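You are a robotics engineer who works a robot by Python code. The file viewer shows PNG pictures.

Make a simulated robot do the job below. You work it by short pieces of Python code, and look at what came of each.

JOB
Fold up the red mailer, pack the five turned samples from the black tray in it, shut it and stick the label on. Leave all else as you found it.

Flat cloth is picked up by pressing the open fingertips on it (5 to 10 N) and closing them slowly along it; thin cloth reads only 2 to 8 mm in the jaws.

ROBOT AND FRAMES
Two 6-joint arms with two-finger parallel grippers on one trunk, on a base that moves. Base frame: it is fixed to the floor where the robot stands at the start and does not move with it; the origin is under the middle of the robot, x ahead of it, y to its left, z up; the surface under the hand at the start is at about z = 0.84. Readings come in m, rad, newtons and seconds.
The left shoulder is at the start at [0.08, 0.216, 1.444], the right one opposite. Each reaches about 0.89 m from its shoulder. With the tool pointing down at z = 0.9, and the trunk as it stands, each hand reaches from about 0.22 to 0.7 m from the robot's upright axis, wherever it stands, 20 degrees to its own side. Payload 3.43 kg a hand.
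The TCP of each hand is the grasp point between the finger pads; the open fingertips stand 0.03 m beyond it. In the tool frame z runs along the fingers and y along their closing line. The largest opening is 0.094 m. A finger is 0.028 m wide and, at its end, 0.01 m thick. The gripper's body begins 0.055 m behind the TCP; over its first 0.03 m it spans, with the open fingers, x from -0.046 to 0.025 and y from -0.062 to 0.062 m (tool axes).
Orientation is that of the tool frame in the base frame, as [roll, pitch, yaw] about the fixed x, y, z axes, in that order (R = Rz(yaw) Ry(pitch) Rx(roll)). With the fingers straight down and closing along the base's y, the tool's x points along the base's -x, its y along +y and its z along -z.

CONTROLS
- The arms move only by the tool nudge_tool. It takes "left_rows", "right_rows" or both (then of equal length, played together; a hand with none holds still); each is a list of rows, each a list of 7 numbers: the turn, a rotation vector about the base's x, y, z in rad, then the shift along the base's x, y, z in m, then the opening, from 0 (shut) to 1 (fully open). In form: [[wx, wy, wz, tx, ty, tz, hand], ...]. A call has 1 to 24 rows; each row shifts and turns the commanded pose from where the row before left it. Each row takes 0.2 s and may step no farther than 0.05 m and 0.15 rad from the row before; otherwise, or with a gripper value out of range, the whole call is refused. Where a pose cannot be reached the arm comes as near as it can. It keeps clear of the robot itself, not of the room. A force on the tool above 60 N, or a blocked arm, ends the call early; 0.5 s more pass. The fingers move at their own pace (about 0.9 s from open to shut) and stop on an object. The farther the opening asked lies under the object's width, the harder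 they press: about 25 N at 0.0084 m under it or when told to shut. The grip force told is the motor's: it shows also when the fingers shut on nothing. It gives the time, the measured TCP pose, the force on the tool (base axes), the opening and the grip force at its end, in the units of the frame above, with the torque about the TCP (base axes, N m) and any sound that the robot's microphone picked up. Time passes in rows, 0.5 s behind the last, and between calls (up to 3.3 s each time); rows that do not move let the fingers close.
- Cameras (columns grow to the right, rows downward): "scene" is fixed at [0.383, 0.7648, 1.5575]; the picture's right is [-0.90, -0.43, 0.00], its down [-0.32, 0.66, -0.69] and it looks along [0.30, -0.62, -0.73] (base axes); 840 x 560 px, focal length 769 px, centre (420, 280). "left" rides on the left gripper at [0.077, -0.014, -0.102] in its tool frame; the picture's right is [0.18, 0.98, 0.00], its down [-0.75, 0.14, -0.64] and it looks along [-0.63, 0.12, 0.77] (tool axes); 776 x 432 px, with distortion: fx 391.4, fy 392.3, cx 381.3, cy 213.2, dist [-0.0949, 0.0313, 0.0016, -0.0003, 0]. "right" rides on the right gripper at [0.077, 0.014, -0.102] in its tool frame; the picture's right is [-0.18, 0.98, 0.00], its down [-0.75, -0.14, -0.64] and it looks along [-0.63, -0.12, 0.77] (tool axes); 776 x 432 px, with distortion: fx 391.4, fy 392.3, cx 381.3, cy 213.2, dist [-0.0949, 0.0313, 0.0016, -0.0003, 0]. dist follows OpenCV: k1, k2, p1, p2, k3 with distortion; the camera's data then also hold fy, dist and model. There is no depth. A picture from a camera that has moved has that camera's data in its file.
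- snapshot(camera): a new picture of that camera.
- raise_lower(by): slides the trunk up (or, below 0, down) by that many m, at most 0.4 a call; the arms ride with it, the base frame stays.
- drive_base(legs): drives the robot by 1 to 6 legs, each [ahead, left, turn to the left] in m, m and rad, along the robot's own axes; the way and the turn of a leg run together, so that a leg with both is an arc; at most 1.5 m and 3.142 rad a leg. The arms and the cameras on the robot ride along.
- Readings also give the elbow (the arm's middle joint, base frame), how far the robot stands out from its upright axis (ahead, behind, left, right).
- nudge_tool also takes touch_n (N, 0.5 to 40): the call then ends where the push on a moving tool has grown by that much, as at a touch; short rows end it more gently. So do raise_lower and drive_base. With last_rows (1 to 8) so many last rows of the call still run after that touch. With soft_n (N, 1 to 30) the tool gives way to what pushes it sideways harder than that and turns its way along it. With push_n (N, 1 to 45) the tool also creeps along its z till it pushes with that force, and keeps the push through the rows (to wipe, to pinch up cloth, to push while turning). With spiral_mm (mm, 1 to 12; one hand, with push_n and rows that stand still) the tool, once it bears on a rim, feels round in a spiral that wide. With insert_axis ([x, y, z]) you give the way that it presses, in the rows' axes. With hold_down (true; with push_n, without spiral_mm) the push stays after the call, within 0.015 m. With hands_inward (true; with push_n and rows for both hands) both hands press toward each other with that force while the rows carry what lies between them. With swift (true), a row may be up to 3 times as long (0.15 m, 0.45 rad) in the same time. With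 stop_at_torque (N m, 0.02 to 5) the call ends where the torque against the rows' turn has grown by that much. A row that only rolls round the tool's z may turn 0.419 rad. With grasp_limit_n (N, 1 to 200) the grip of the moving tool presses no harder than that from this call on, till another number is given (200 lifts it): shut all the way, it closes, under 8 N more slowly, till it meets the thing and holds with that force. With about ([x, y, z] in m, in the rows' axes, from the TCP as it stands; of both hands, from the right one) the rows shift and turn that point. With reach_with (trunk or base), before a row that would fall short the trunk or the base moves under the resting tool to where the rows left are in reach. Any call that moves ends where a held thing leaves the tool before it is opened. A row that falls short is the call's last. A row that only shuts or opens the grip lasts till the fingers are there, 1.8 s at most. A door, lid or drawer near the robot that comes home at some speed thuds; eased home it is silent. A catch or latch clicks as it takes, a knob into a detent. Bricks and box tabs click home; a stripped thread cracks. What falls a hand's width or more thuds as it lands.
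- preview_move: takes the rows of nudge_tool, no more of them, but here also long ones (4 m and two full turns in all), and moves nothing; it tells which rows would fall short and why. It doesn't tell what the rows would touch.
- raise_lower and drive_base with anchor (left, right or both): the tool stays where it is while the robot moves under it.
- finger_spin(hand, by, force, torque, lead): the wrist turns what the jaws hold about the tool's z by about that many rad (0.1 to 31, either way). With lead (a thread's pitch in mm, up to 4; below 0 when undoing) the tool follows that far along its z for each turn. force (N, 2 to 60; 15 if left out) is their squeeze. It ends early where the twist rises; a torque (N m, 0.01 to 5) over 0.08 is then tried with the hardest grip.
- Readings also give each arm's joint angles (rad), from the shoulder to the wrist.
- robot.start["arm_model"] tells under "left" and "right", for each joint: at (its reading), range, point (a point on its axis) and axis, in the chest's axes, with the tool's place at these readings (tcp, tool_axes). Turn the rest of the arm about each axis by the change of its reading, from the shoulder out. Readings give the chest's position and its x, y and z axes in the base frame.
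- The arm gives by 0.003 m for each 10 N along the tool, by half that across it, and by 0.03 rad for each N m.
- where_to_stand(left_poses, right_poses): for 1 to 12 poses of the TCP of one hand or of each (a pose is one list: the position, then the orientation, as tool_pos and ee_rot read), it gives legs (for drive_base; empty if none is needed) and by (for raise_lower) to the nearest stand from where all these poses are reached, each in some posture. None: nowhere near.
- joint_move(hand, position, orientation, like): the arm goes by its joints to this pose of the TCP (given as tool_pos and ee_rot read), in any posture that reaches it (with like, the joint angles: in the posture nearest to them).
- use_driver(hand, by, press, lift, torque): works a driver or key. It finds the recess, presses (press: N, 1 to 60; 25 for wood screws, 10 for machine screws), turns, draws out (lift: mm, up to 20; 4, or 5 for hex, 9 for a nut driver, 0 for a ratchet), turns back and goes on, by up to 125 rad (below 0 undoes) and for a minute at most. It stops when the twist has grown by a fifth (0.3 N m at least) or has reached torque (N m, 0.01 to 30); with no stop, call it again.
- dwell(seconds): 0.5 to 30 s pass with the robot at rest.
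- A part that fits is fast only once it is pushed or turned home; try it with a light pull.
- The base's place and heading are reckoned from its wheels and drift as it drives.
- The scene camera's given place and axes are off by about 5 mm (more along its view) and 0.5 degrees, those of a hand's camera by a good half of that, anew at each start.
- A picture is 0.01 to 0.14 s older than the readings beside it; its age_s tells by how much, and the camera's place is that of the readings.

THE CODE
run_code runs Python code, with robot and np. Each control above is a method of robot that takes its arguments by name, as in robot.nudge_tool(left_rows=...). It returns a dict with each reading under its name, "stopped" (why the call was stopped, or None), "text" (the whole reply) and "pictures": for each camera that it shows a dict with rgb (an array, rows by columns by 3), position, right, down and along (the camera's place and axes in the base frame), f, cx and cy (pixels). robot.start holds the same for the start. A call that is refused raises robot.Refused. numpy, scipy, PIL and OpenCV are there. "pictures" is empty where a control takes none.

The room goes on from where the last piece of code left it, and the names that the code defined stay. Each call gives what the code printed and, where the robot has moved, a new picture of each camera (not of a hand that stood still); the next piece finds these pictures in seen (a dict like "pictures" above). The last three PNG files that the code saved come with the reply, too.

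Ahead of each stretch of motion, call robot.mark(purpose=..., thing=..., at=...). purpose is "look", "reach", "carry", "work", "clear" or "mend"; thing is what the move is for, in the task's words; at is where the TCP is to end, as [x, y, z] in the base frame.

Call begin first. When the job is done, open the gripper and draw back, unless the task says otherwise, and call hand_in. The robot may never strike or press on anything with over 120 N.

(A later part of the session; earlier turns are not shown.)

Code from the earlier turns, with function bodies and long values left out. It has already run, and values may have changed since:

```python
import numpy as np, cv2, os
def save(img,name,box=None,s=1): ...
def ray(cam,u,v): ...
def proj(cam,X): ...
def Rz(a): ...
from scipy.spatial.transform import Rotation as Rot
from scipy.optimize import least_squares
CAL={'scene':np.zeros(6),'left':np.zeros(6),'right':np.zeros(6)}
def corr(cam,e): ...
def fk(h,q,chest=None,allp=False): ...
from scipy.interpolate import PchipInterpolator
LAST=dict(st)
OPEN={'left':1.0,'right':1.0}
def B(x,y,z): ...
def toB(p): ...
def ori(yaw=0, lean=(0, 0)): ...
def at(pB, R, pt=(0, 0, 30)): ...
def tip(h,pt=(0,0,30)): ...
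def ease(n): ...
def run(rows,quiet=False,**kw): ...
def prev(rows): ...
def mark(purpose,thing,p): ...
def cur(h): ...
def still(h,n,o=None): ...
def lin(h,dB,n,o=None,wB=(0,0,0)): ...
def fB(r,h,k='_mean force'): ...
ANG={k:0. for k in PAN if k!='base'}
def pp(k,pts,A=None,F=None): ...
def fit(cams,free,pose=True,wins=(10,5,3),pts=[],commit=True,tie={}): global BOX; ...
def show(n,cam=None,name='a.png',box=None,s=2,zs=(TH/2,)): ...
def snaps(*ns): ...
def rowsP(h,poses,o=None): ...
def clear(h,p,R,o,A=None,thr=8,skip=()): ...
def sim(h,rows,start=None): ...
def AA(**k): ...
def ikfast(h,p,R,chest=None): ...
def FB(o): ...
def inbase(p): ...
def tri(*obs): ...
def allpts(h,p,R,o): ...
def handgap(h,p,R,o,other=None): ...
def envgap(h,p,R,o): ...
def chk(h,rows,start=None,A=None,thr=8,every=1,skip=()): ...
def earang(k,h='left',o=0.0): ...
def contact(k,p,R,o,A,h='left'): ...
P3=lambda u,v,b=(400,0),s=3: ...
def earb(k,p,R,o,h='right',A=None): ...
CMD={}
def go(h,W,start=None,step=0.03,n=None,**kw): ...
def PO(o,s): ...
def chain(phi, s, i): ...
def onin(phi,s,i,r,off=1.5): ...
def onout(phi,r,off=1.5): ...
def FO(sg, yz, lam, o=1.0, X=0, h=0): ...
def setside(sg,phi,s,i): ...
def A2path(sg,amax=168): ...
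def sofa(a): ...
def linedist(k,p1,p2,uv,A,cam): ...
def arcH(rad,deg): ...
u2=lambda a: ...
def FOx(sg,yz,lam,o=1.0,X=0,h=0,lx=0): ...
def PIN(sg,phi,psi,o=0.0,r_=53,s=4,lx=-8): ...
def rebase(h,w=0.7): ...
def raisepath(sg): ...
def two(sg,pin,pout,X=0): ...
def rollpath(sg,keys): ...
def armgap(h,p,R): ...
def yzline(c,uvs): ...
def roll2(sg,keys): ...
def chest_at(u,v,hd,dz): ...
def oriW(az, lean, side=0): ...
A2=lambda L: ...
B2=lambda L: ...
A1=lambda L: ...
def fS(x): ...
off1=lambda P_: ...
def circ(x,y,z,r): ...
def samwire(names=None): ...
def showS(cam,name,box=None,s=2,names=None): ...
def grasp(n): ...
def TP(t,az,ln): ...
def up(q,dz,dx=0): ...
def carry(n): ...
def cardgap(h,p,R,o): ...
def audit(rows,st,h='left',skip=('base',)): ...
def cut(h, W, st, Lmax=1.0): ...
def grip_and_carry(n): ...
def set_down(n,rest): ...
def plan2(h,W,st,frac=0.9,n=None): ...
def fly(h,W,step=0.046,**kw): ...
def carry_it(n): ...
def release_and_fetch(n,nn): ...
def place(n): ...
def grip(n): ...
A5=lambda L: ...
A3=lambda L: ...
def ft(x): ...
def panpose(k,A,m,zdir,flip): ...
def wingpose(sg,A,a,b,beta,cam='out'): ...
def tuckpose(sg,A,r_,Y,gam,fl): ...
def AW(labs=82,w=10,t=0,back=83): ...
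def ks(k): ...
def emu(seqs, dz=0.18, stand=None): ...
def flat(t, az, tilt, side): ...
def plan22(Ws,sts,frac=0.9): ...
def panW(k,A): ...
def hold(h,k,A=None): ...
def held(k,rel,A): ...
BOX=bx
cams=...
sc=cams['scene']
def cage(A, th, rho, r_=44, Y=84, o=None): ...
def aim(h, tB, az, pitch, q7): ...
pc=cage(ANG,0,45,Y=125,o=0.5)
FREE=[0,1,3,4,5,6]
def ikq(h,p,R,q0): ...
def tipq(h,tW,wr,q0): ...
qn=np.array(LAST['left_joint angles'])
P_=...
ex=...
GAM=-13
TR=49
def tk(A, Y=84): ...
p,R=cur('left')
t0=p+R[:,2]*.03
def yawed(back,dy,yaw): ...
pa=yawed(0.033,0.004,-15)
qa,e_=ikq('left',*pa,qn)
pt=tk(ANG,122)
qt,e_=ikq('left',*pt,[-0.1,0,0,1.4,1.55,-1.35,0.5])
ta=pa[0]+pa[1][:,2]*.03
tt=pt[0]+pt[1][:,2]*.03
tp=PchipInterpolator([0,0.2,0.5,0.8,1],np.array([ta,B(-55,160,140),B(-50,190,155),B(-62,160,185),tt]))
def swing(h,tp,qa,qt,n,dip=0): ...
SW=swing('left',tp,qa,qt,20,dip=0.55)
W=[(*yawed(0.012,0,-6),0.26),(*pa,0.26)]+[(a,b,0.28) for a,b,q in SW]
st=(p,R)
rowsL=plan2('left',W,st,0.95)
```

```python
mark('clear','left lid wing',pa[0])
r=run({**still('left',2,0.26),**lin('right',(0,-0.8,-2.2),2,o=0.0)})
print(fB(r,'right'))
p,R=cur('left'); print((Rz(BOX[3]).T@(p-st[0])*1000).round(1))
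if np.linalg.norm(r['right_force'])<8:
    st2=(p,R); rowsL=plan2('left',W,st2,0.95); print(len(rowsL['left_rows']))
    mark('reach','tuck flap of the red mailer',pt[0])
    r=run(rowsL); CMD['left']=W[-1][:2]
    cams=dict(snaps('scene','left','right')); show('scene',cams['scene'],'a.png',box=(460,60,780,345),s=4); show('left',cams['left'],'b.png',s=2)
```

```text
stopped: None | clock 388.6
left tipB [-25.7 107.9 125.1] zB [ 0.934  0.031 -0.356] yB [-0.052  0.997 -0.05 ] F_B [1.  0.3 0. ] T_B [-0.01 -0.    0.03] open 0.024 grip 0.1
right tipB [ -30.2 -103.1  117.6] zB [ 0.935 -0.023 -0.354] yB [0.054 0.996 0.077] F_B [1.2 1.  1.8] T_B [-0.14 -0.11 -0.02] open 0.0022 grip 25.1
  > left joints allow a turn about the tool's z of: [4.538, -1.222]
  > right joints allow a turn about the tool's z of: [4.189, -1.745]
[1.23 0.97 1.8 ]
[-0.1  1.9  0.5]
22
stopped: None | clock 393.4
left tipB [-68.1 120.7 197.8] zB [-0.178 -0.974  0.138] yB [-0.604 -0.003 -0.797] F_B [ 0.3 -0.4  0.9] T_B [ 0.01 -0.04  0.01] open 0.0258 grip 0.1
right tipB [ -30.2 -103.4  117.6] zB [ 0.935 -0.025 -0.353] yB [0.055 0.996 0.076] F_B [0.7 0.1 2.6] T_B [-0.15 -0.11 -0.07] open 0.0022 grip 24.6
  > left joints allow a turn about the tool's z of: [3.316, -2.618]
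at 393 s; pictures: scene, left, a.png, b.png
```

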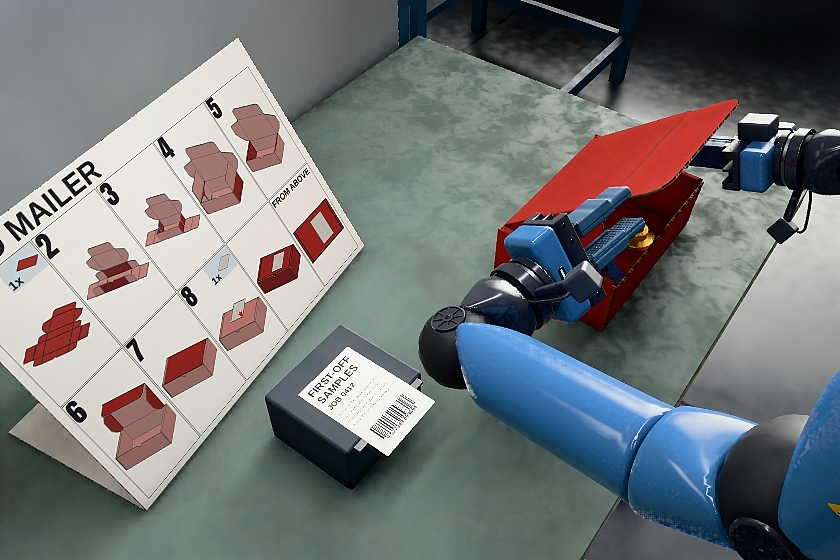

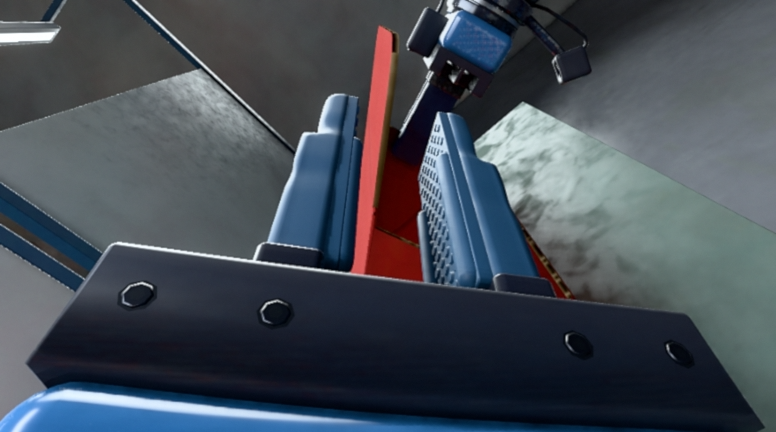

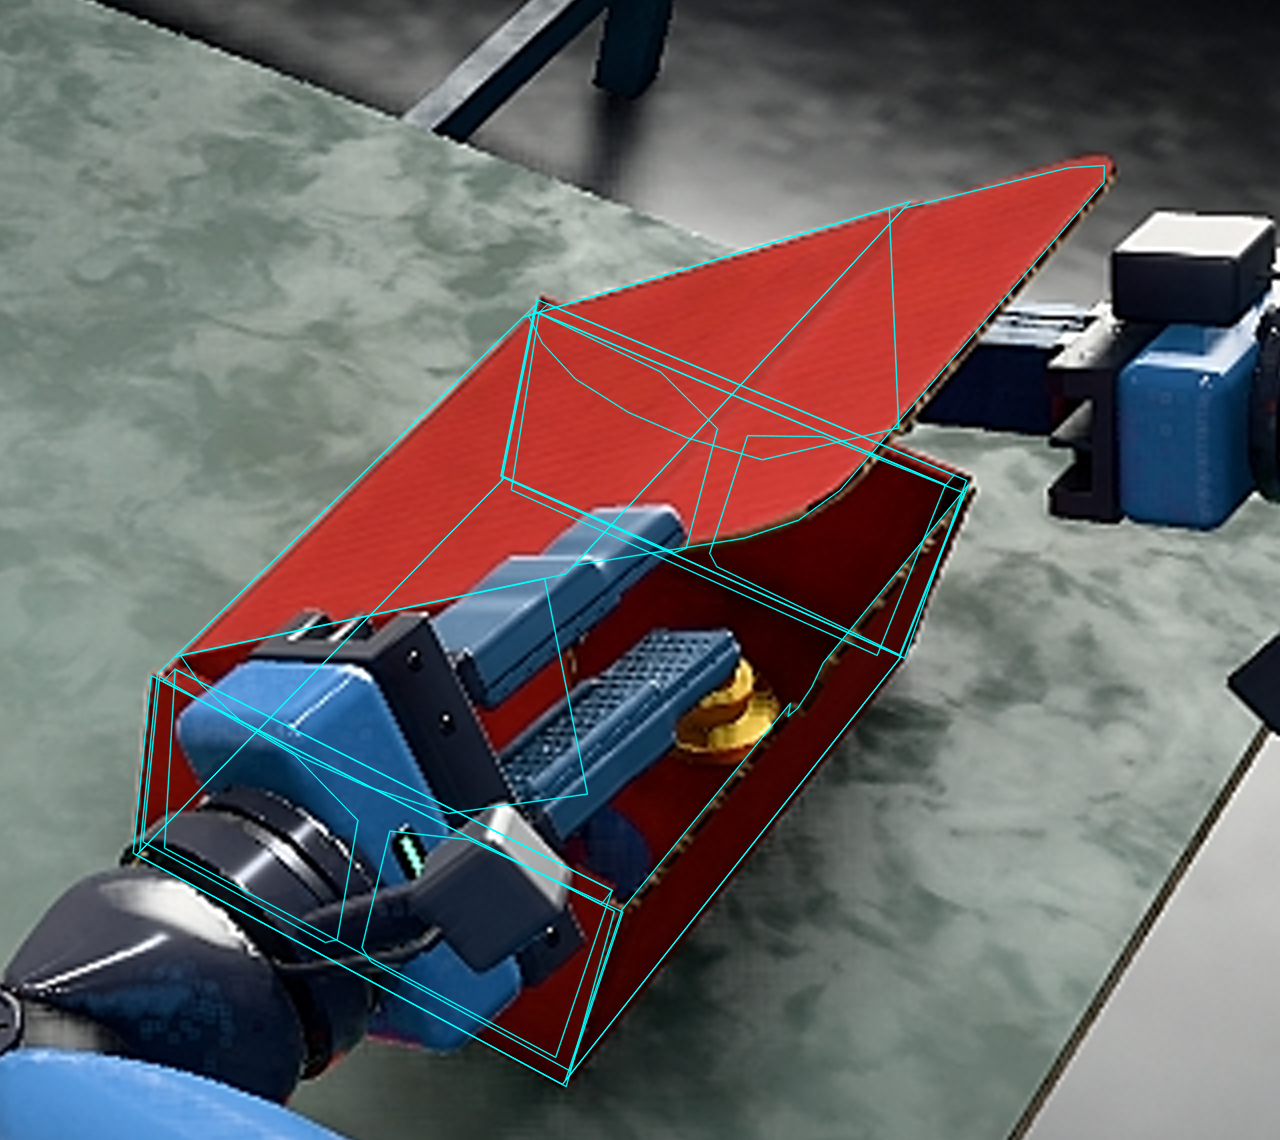

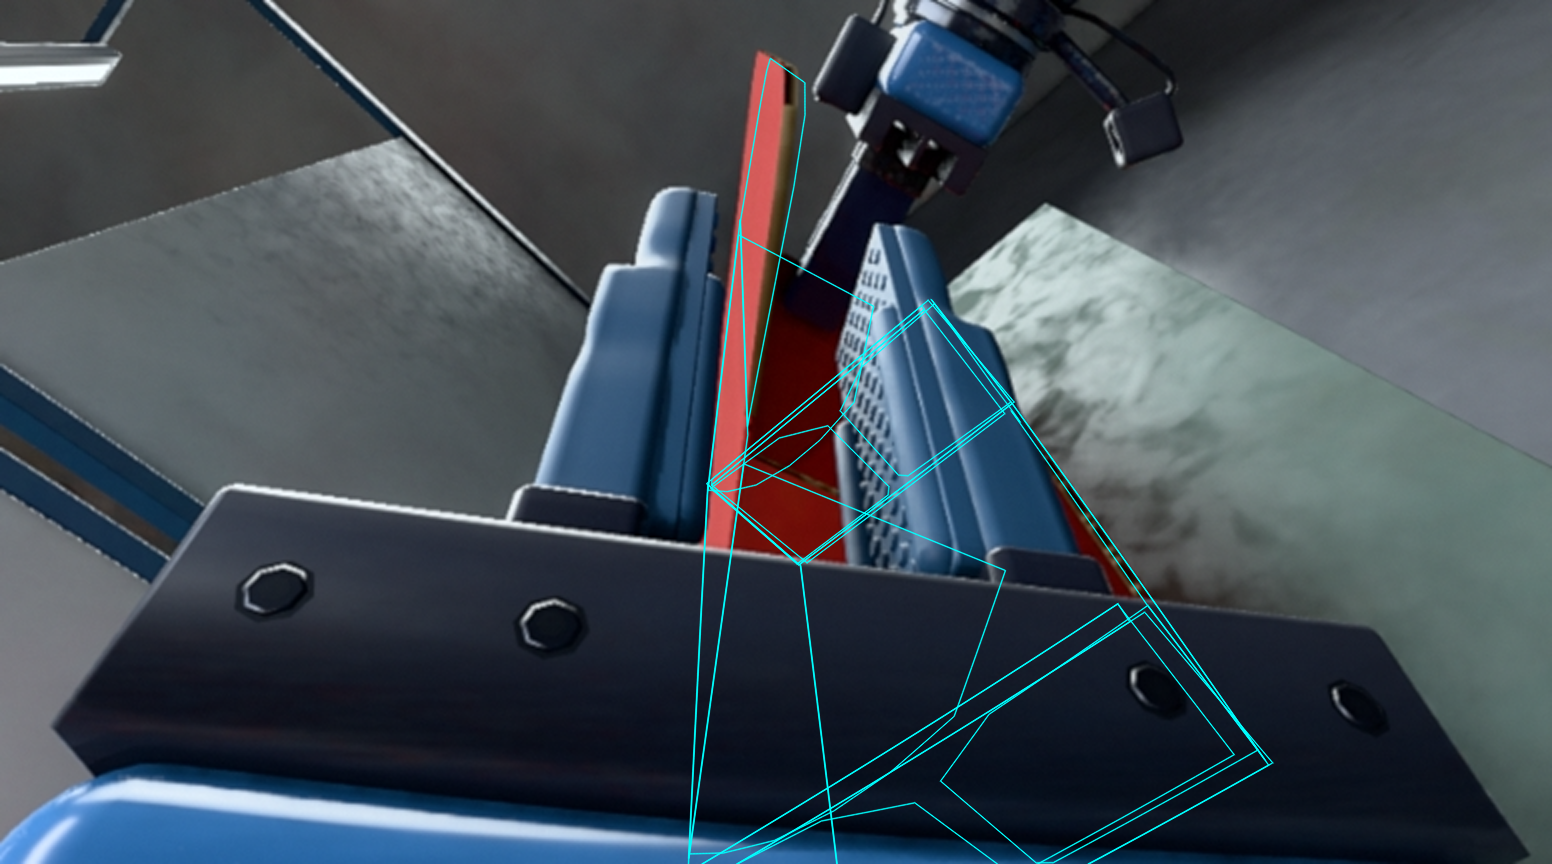

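```python
save(255*(cams['left']['rgb']/255.)**0.75,'a.png',box=(330,10,450,280),s=5)
A,bx=fit([('scene',cams['scene']),('left',cams['left'])],['back','lid','tuck'],wins=(3,2),commit=True)
show('left',cams['left'],'b.png',box=(330,10,450,280),s=5)
show('scene',cams['scene'],'c.png',box=(460,60,780,345),s=4)
```

```text
obs [{'base': 46, 'front': 53, 'back': 57, 'lid': 75, 'tuck': 33, 'beL': 12, 'wL': 1, 'oL': 20, 'feR': 9, 'wR': 25, 'oR': 17, 'sR': 4}, {'base': 3, 'lid': 7, 'tuck': 52, 'wR': 5}] rms 1.68
box moved [-0.3 -0.5  0. ] -0.33 {'back': 90.2, 'lid': 50.0, 'tuck': 2.3}
at 393 s; pictures: a.png, b.png, c.png
```

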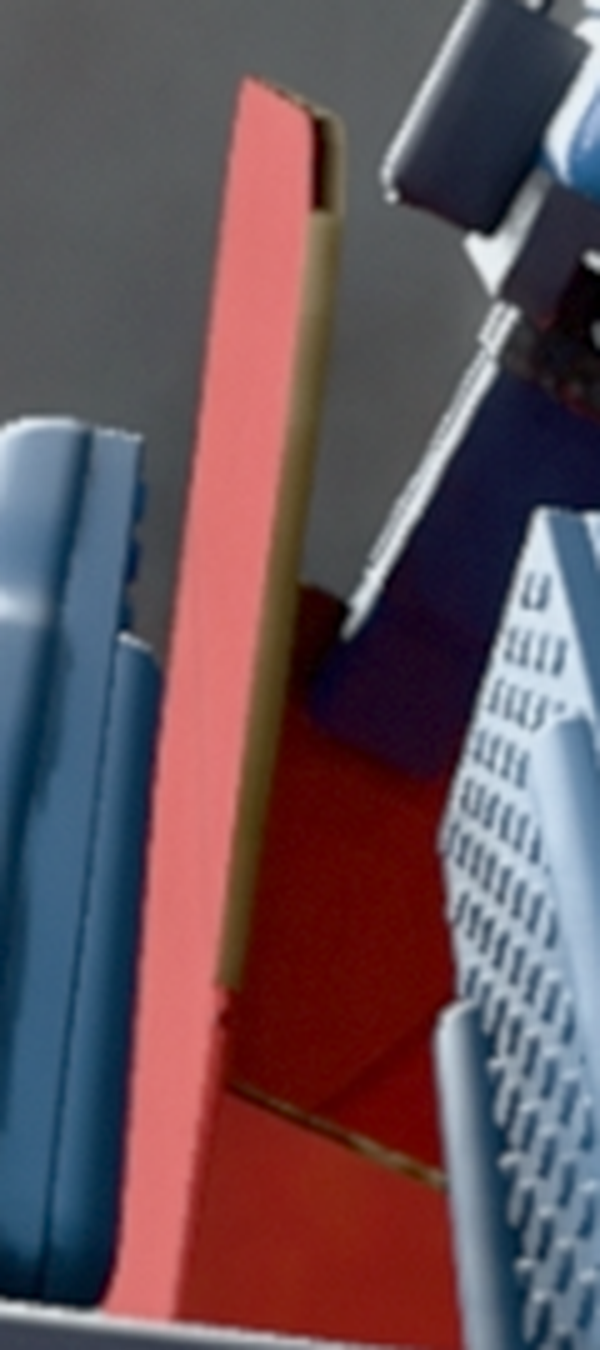

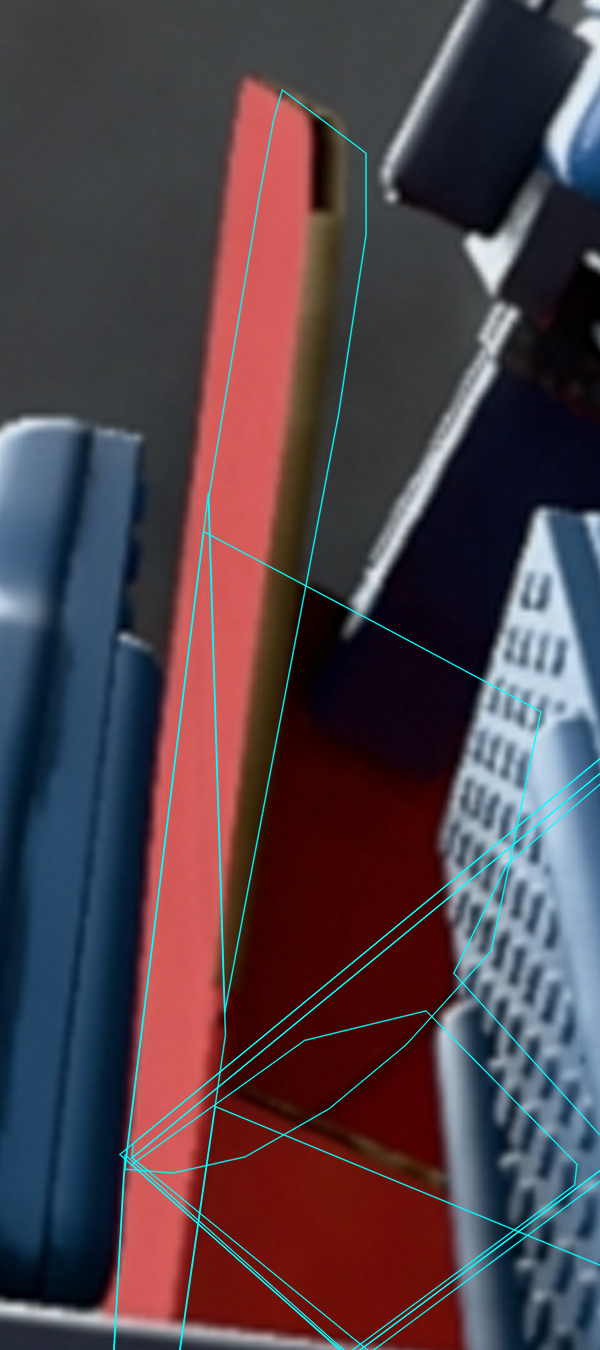

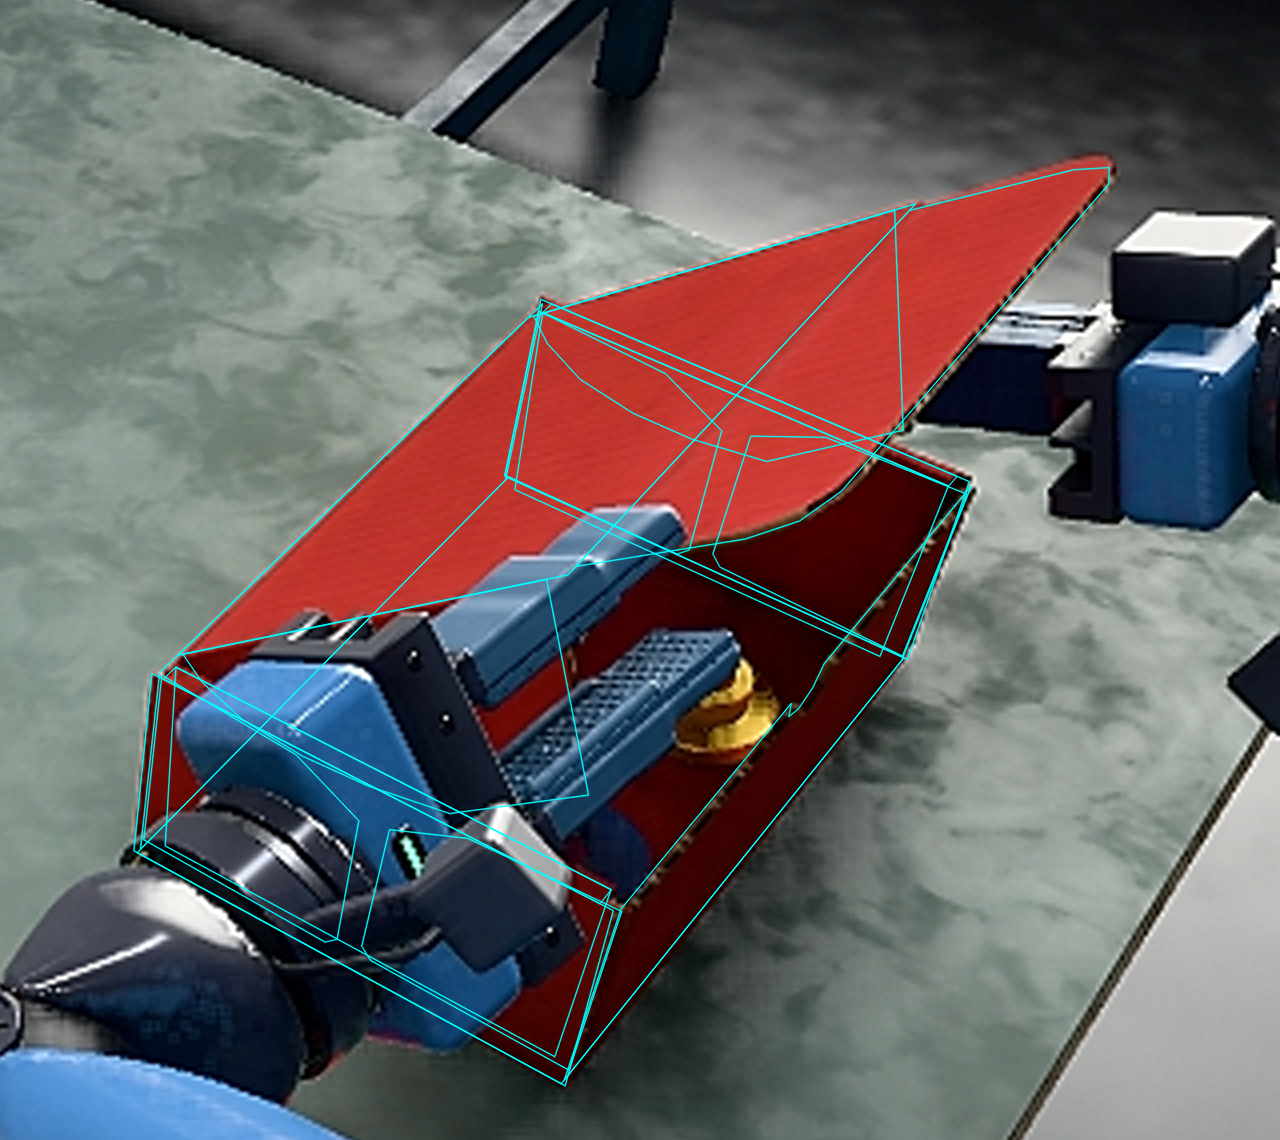

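```python
def onY(c,u,v,Y):
    o,d=ray(c,u,v); oB=toB(o); dB=d@Rz(BOX[3]); return oB+dB*(Y-oB[1])/dB[1]
cl=corr(cams['left'],CAL['left']); cs=corr(cams['scene'],CAL['scene']); U5=lambda x,y:(330+x/5-.5,10+y/5-.5)
for Y in(102.2,104.2):
    print('Y',Y,'root',onY(cl,*U5(230,988),Y).round(1),'edge',[onY(cl,*U5(*q),Y).round(1) for q in[(262,760),(285,570),(305,400)]],'wing',[onY(cl,*U5(*q),Y+5).round(1) for q in[(232,1085),(330,1130),(440,1181)]])
print('model root',pp('tuck',(304.2,102.2,1.5)).round(1),pp('tuck',(355,102.2,1.5)).round(1),'wing',pp('wL',[(297,106.5,1.5),(287.5,133.6,1.5)]).round(1))
# fingertips as the camera sees them, against the kinematic model
p,R=cur('left'); o=LAST['left_opening']*500
print(proj(cl,[p+R@np.array(q)/1000 for q in[(14,-o,30),(14,o,30),(-14,o,30)]]).round(1),U5(140,433),U5(540,510),U5(440,850))
# side edge from the scene camera
U4=lambda x,y:(460+x/4-.5,60+y/4-.5)
L1=[(ray(cs,*U4(*q))) for q in[(700,544),(740,535)]]
for o_,d_ in L1:
    oB=toB(o_); dB=d_@Rz(BOX[3]); print([ (oB+dB*(Y-oB[1])/dB[1]).round(1) for Y in(100.2,102.2,104.2)])
```

```text
Y 102.2 root [-40.5 102.2 176.5] edge [array([-57. , 102.2, 190.3]), array([-69.2, 102.2, 200.9]), array([-79.3, 102.2, 209.8])] wing [array([-35.8, 107.2, 171.4]), array([-39.1, 107.2, 162. ]), array([-42.7, 107.2, 151.1])]
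Y 104.2 root [-41.2 104.2 177.3] edge [array([-57.4, 104.2, 190.9]), array([-69.5, 104.2, 201.3]), array([-79.4, 104.2, 210.1])] wing [array([-36.6, 109.2, 172.2]), array([-39.8, 109.2, 163. ]), array([-43.4, 109.2, 152.2])]
model root [[-38.6 102.2 175.1]] [[-78.9 102.2 206. ]] wing [[-33.  106.5 170.5]
 [-43.  105.8 143.6]]
[[363.8 102.2]
 [438.1 115.5]
 [418.4 180.9]] (357.5, 96.1) (437.5, 111.5) (417.5, 179.5)
[array([-68.8, 100.2, 197.9]), array([-69.5, 102.2, 199.6]), array([-70.1, 104.2, 201.3])]
[array([-78.2, 100.2, 205.9]), array([-78.8, 102.2, 207.6]), array([-79.4, 104.2, 209.3])]
at 393 s; pictures: none, as the robot has not moved
```

```python
BOX[:3]=B(-0.8,0,0); ANG.update(tuck=0.5,wL=89,wR=89); TR=49.5
CMD['left']=cur('left'); g=tk(ANG)
mark('reach','tuck flap of the red mailer',g[0])
r=fly('left',[(*tk(ANG,104),0.25),(*g,0.2)],step=0.016)
assert not r['stopped'] and np.linalg.norm(r['left_force'])<4
r=run(still('left',1,0.0)); print((Rz(BOX[3]).T@(cur('left')[0]-g[0])*1000).round(1),(hold('left','tuck')[0]*1000).round(1))
cams=dict(snaps('scene','left')); show('left',cams['left'],'b.png',box=(280,0,520,290),s=4); save(cams['scene']['rgb'],'a.png',box=(500,130,720,330),s=5)
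```

```text
stopped: None | clock 394.6
left tipB [-77.7  84.4 206.2] zB [-0.175 -0.974  0.145] yB [-0.634 -0.001 -0.773] F_B [-0.6  0.2 -0.9] T_B [-0.    0.01  0.01] open 0.0191 grip 0.1
right tipB [ -28.5 -103.   117.6] zB [ 0.935 -0.019 -0.353] yB [0.049 0.996 0.076] F_B [0.9 0.8 1.2] T_B [-0.14 -0.14 -0.04] open 0.0022 grip 24.9
  > left joints allow a turn about the tool's z of: [3.316, -2.618]
stopped: None | clock 395.4
left tipB [-77.5  84.8 206.3] zB [-0.174 -0.974  0.145] yB [-0.632 -0.002 -0.775] F_B [0.8 0.1 1.8] T_B [-0.04 -0.07  0.02] open 0.002 grip 24.8
right tipB [ -28.5 -103.   117.7] zB [ 0.936 -0.019 -0.353] yB [0.048 0.996 0.076] F_B [0.1 0.5 1. ] T_B [-0.16 -0.12 -0.01] open 0.0022 grip 25.0
  > left_mean force: [0.25, 0.16, 0.41]
  > right_mean force: [0.68, 0.18, 1.83]
  > left joints allow a turn about the tool's z of: [3.316, -2.618]
[-0.6  0.8 -0.1] [347.3 114.    2. ]
at 395 s; pictures: scene, left, b.png, a.png
```

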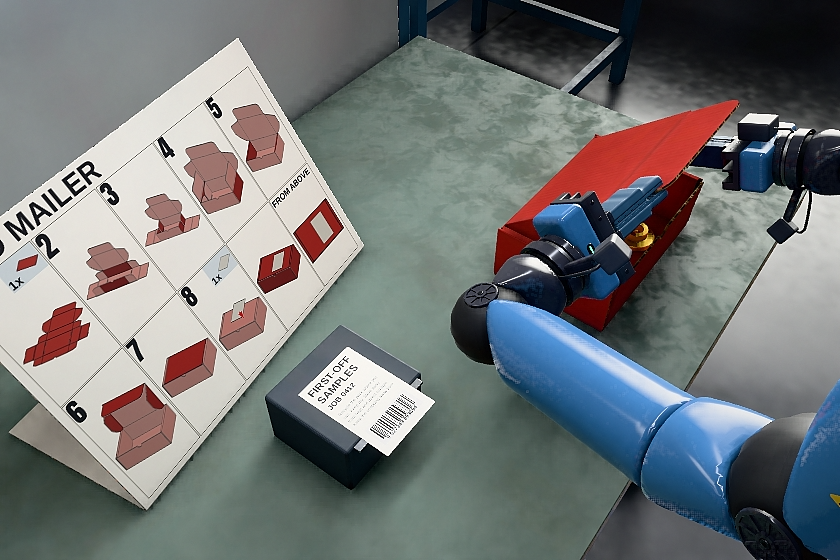

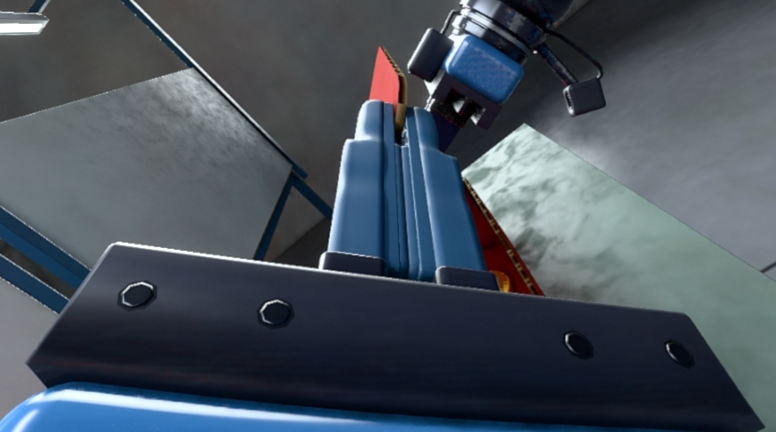

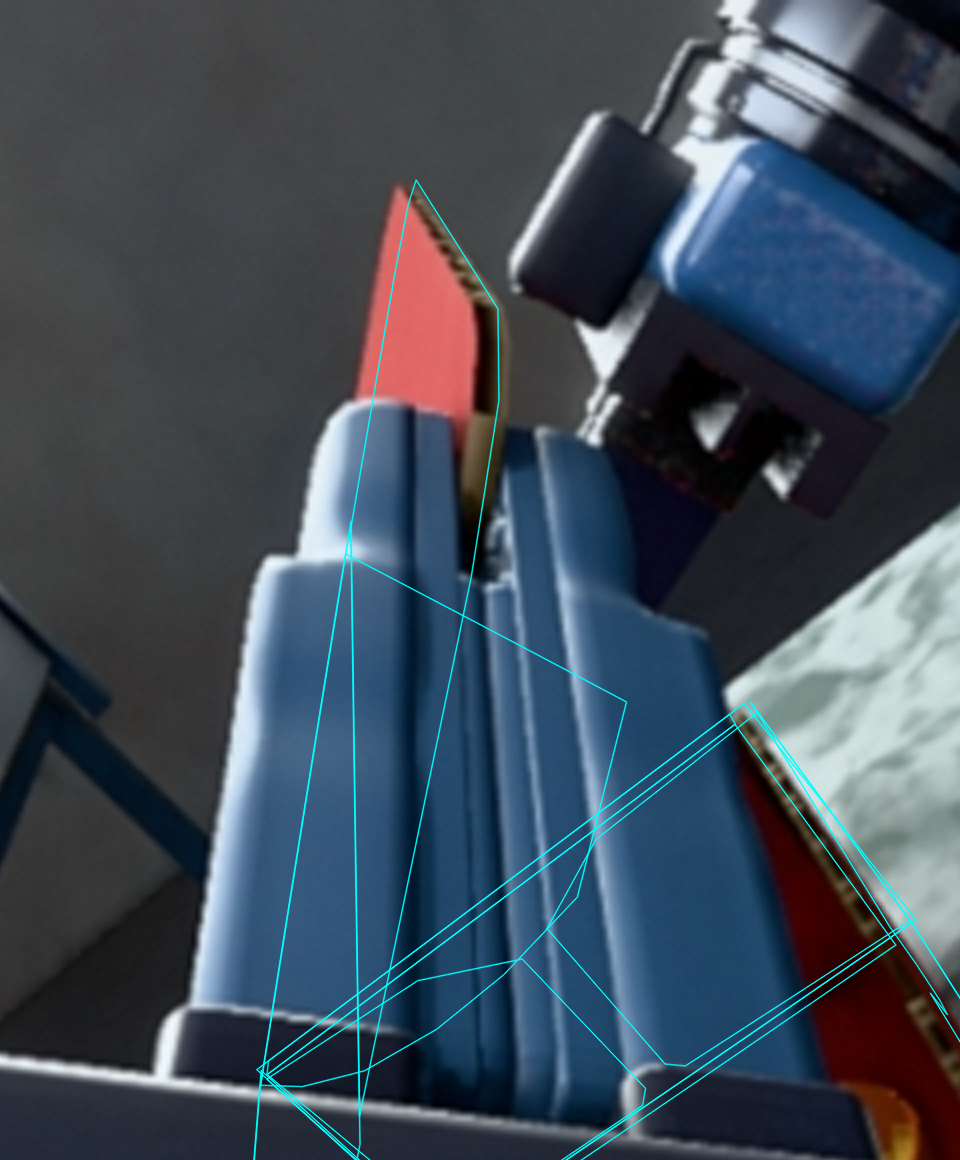

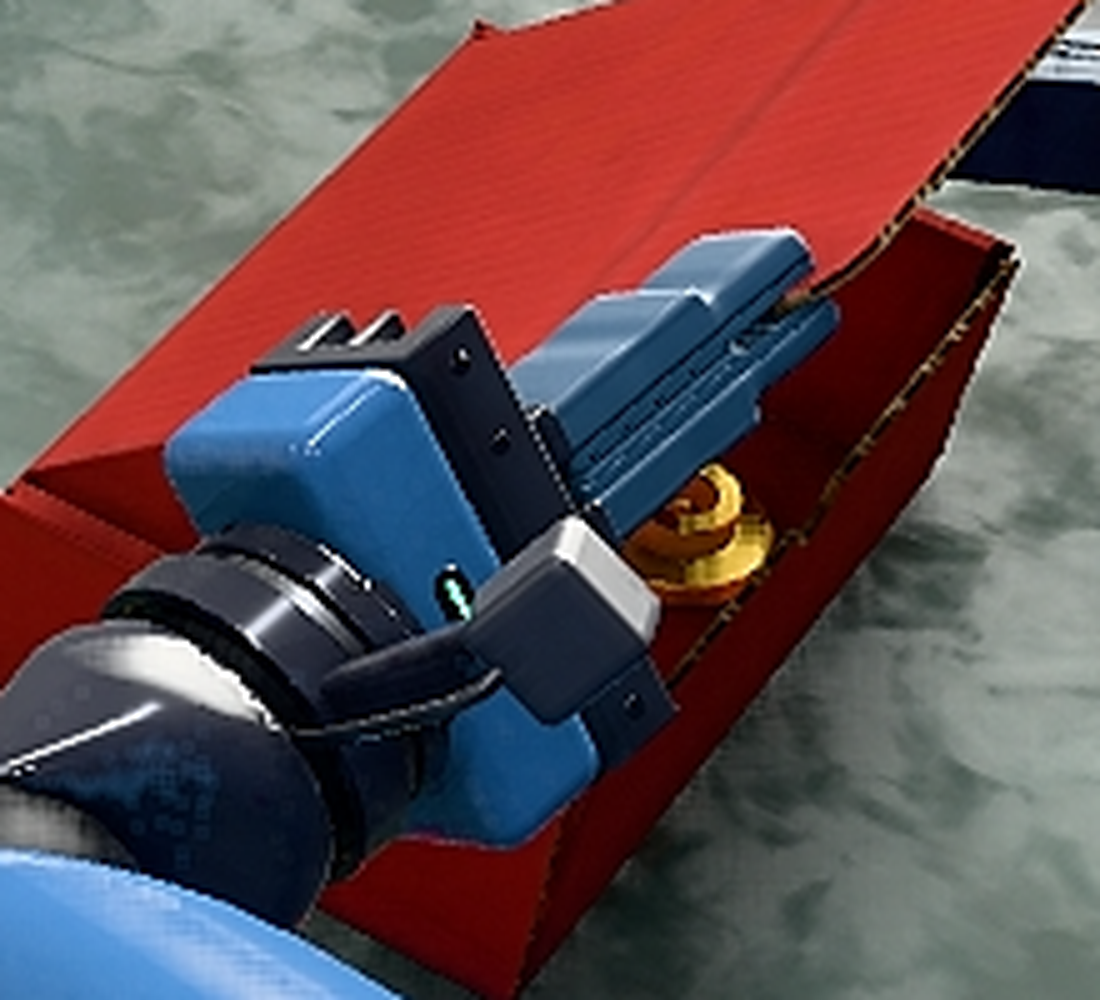

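```python
p,R=cur('right'); st=(p,R); t0=p+R[:,2]*.03
W=[(p-R[:,2]*0.014,R,0.26),(*at((-60,-112,130),ori(0,(-66,0))),0.26),(*at((-74,-160,138),ori(0,(-58,0))),0.2),(*at((-62,-180,165),ori(0,(-36,0))),0.05)]
print(ks(ikfast('right',p,R)),np.degrees(Rot.from_matrix(W[1][1]@R.T).magnitude()))
OPEN['right']=0.26; rowsR=plan2('right',W,st,0.7); OPEN['right']=0.0
for p_,R_,o in sim('right',rowsR,st): print(toB(p_+R_[:,2]*.03).round(),ks(ikfast('right',p_,R_)),clear('right',p_,R_,o,thr=20))
prev(rowsR)
RT=hold('left','tuck')
for l,t,bk in [(141,40,89),(143,80,88),(146,102,86),(152,102,86),(156,102,86)]:
    A=AW(l,89,t,back=bk); q=held('tuck',RT,A); e=pp('tuck',(375.3,0,0),A)[0]
    print(l,t,'edge',e.round(1),toB(q[0]+q[1][:,2]*.03).round(),ks(ikfast('left',*q)),clear('left',*q,0.021,A,thr=24,skip=('tuck','base','feL','beL','lid')),envgap('left',*q,0.03)[0],armgap('left',*q),clear('right',*W[-1],A,thr=25))
print(pp('front',(-154.9,50,3)))
```

```text
D0.51 q5 1.2 q6 0.41 q7 -1.2 6.169383792836698
[ -39. -102.  122.] D0.50 q5 1.2 q6 0.43 q7 -1.2 {'finger+1/wR': 14.0, 'finger-1/wR': 4.2}
[ -54. -107.  127.] D0.49 q5 1.1 q6 0.52 q7 -1.2 {'finger+1/wR': 10.4, 'finger-1/wR': 11.2}
[ -68. -127.  133.] D0.47 q5 1.0 q6 0.67 q7 -1.1 {'finger+1/wR': 16.2}
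[ -74. -157.  137.] D0.46 q5 0.8 q6 0.84 q7 -1.1 {}
[ -73. -168.  143.] D0.45 q5 0.7 q6 0.95 q7 -0.9 {}
[ -72. -176.  149.] D0.44 q5 0.6 q6 1.07 q7 -0.8 {}
[ -69. -180.  156.] D0.44 q5 0.5 q6 1.20 q7 -0.7 {}
[ -65. -181.  162.] D0.43 q5 0.4 q6 1.29 q7 -0.6 {}
[ -62. -180.  165.] D0.43 q5 0.4 q6 1.34 q7 -0.6 {}
preview: right hand would fall short: row 4 (row 4: the arm would meet the robot's body; short by 0.032 m and 0.07 rad; another posture of the arm reaches the last pose; with reach_with the robot looks for a place from which the rows are in reach)
141 40 edge [-109.2    0.   173.8] [-88.  85. 172.] D0.60 q5 -1.6 q6 1.51 q7 -0.3 {} 55 53 {}
143 80 edge [-93.   0. 122.] [-76.  85. 135.] D0.60 q5 -1.5 q6 1.40 q7 -1.0 {'finger+1/wL': 5.9, 'finger-1/wL': 20.5} 56 52 {}
146 102 edge [-69.8   0.   97.5] [-60.  85. 116.] D0.61 q5 -1.4 q6 1.31 q7 -1.5 {'finger+1/wL': -1.0, 'finger+1/oL': 22.8, 'finger+1/sL': 22.5, 'finger+1/iL': 22.7, 'finger-1/wL': 9.8} 51 48 {}
152 102 edge [-70.9   0.   81.6] [-63.  85. 101.] D0.61 q5 -1.4 q6 1.27 q7 -1.6 {'finger+1/front': 14.3, 'finger+1/wL': -1.0, 'finger+1/oL': 9.3, 'finger+1/sL': 8.8, 'finger+1/iL': 9.1, 'finger-1/front': 10.3, 'finger-1/wL': 9.8, 'finger-1/oL': 13.8, 'finger-1/sL': 12.2, 'finger-1/iL': 12.2} 43 39 {}
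156 102 edge [-70.7   0.   70.9] [-64.  85.  91.] D0.62 q5 -1.5 q6 1.25 q7 -1.7 {'finger+1/front': 11.6, 'finger+1/wL': -1.0, 'finger+1/oL': 1.5, 'finger+1/sL': -0.4, 'finger+1/iL': -0.4, 'finger-1/front': 0.0, 'finger-1/wL': 9.8, 'finger-1/oL': 3.9, 'finger-1/sL': 2.1, 'finger-1/iL': 2.1, 'camera/table': 16.0} 38 33 {}
[[-77.9301  50.      79.7047]]
at 395 s; pictures: scene
```

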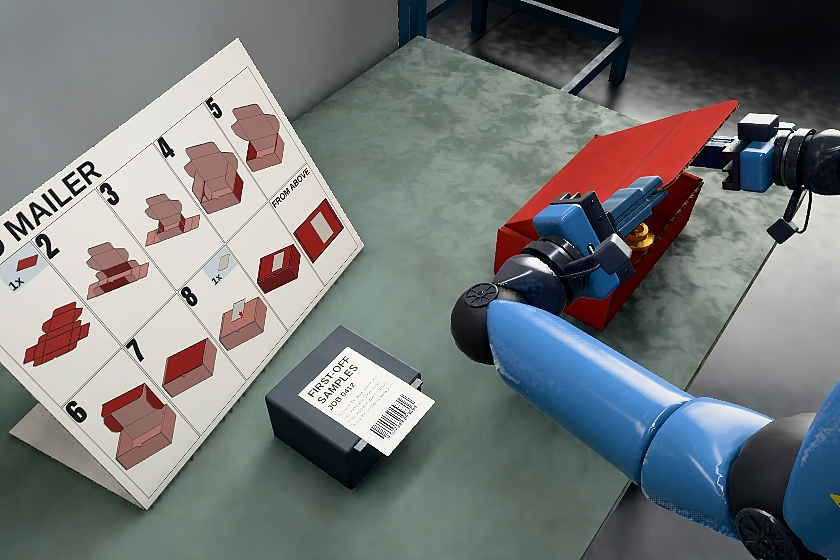

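```python
def oriY(az,ln): return oriW(np.degrees(BOX[3])+az,ln)
W=[(p-R[:,2]*0.014,R,0.26),(*at((-57,-111,129),oriY(5,66)),0.26),(*at((-58,-150,135),oriY(12,55)),0.2),(*at((-50,-175,160),oriY(14,35)),0.05)]
OPEN['right']=0.26; rowsR=plan2('right',W,st,0.7); OPEN['right']=0.0
for p_,R_,o in sim('right',rowsR,st): print(toB(p_+R_[:,2]*.03).round(),ks(ikfast('right',p_,R_)),clear('right',p_,R_,o,thr=25))
t=robot.preview_move(**rowsR)['text']; print(t)
if t.startswith('every'):
    mark('clear','right lid wing',W[-1][0])
    r=run(still('right',1,0.26))
    r=run(plan2('right',W,cur('right'),0.7)); CMD['right']=cur('right')
    cams=dict(snaps('scene','left','right')); show('scene',cams['scene'],'a.png',box=(460,60,780,345),s=4); show('right',cams['right'],'b.png',s=2)
```

```text
[ -39. -103.  122.] D0.50 q5 1.2 q6 0.43 q7 -1.2 {'finger+1/lid': 24.8, 'finger+1/wR': 13.9, 'finger-1/wR': 4.3, 'body/tuck': 21.0}
[ -50. -105.  126.] D0.50 q5 1.2 q6 0.54 q7 -1.3 {'finger+1/wR': 12.3, 'finger-1/wR': 7.4, 'body/tuck': 24.0}
[ -57. -111.  129.] D0.49 q5 1.1 q6 0.69 q7 -1.3 {'finger+1/wR': 10.5, 'finger-1/wR': 14.8}
[ -59. -124.  131.] D0.48 q5 1.0 q6 0.85 q7 -1.2 {'finger+1/wR': 9.1}
[ -58. -144.  133.] D0.48 q5 0.9 q6 1.02 q7 -1.2 {'finger+1/wR': 18.1}
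[ -58. -156.  137.] D0.47 q5 0.8 q6 1.13 q7 -1.1 {}
[ -56. -165.  143.] D0.47 q5 0.7 q6 1.23 q7 -1.0 {}
[ -54. -172.  150.] D0.46 q5 0.6 q6 1.33 q7 -0.9 {}
[ -51. -175.  157.] D0.46 q5 0.5 q6 1.41 q7 -0.9 {}
[ -50. -175.  160.] D0.46 q5 0.5 q6 1.45 q7 -0.8 {}
every row is in reach
stopped: None | clock 396.7
left tipB [-77.4  84.7 206.5] zB [-0.174 -0.974  0.146] yB [-0.631 -0.004 -0.776] F_B [1.3 0.6 0.4] T_B [-0.06 -0.07  0.01] open 0.0017 grip 25.2
right tipB [ -29.  -102.4  117.1] zB [ 0.933 -0.016 -0.36 ] yB [0.048 0.995 0.083] F_B [ 0.4 -0.3  0.2] T_B [-0.    0.02 -0.01] open 0.0241 grip 0.2
  > left_mean force: [0.51, 0.55, 1.11]
  > right_mean force: [0.11, 0.0, 0.7]
  > right joints allow a turn about the tool's z of: [4.189, -1.745]
stopped: None | clock 399.5
left tipB [-77.5  84.8 206.3] zB [-0.173 -0.974  0.145] yB [-0.633 -0.004 -0.774] F_B [-0.3  0.5  2. ] T_B [-0.04 -0.04  0.07] open 0.0017 grip 24.3
right tipB [ -50.2 -174.   160.6] zB [ 0.559  0.133 -0.818] yB [-0.235  0.972 -0.002] F_B [-0.1  1.6 -0.8] T_B [ 0.01 -0.02  0.03] open 0.0042 grip 0.0
  > right joints allow a turn about the tool's z of: [3.84, -2.094]
at 400 s; pictures: scene, right, a.png, b.png
```

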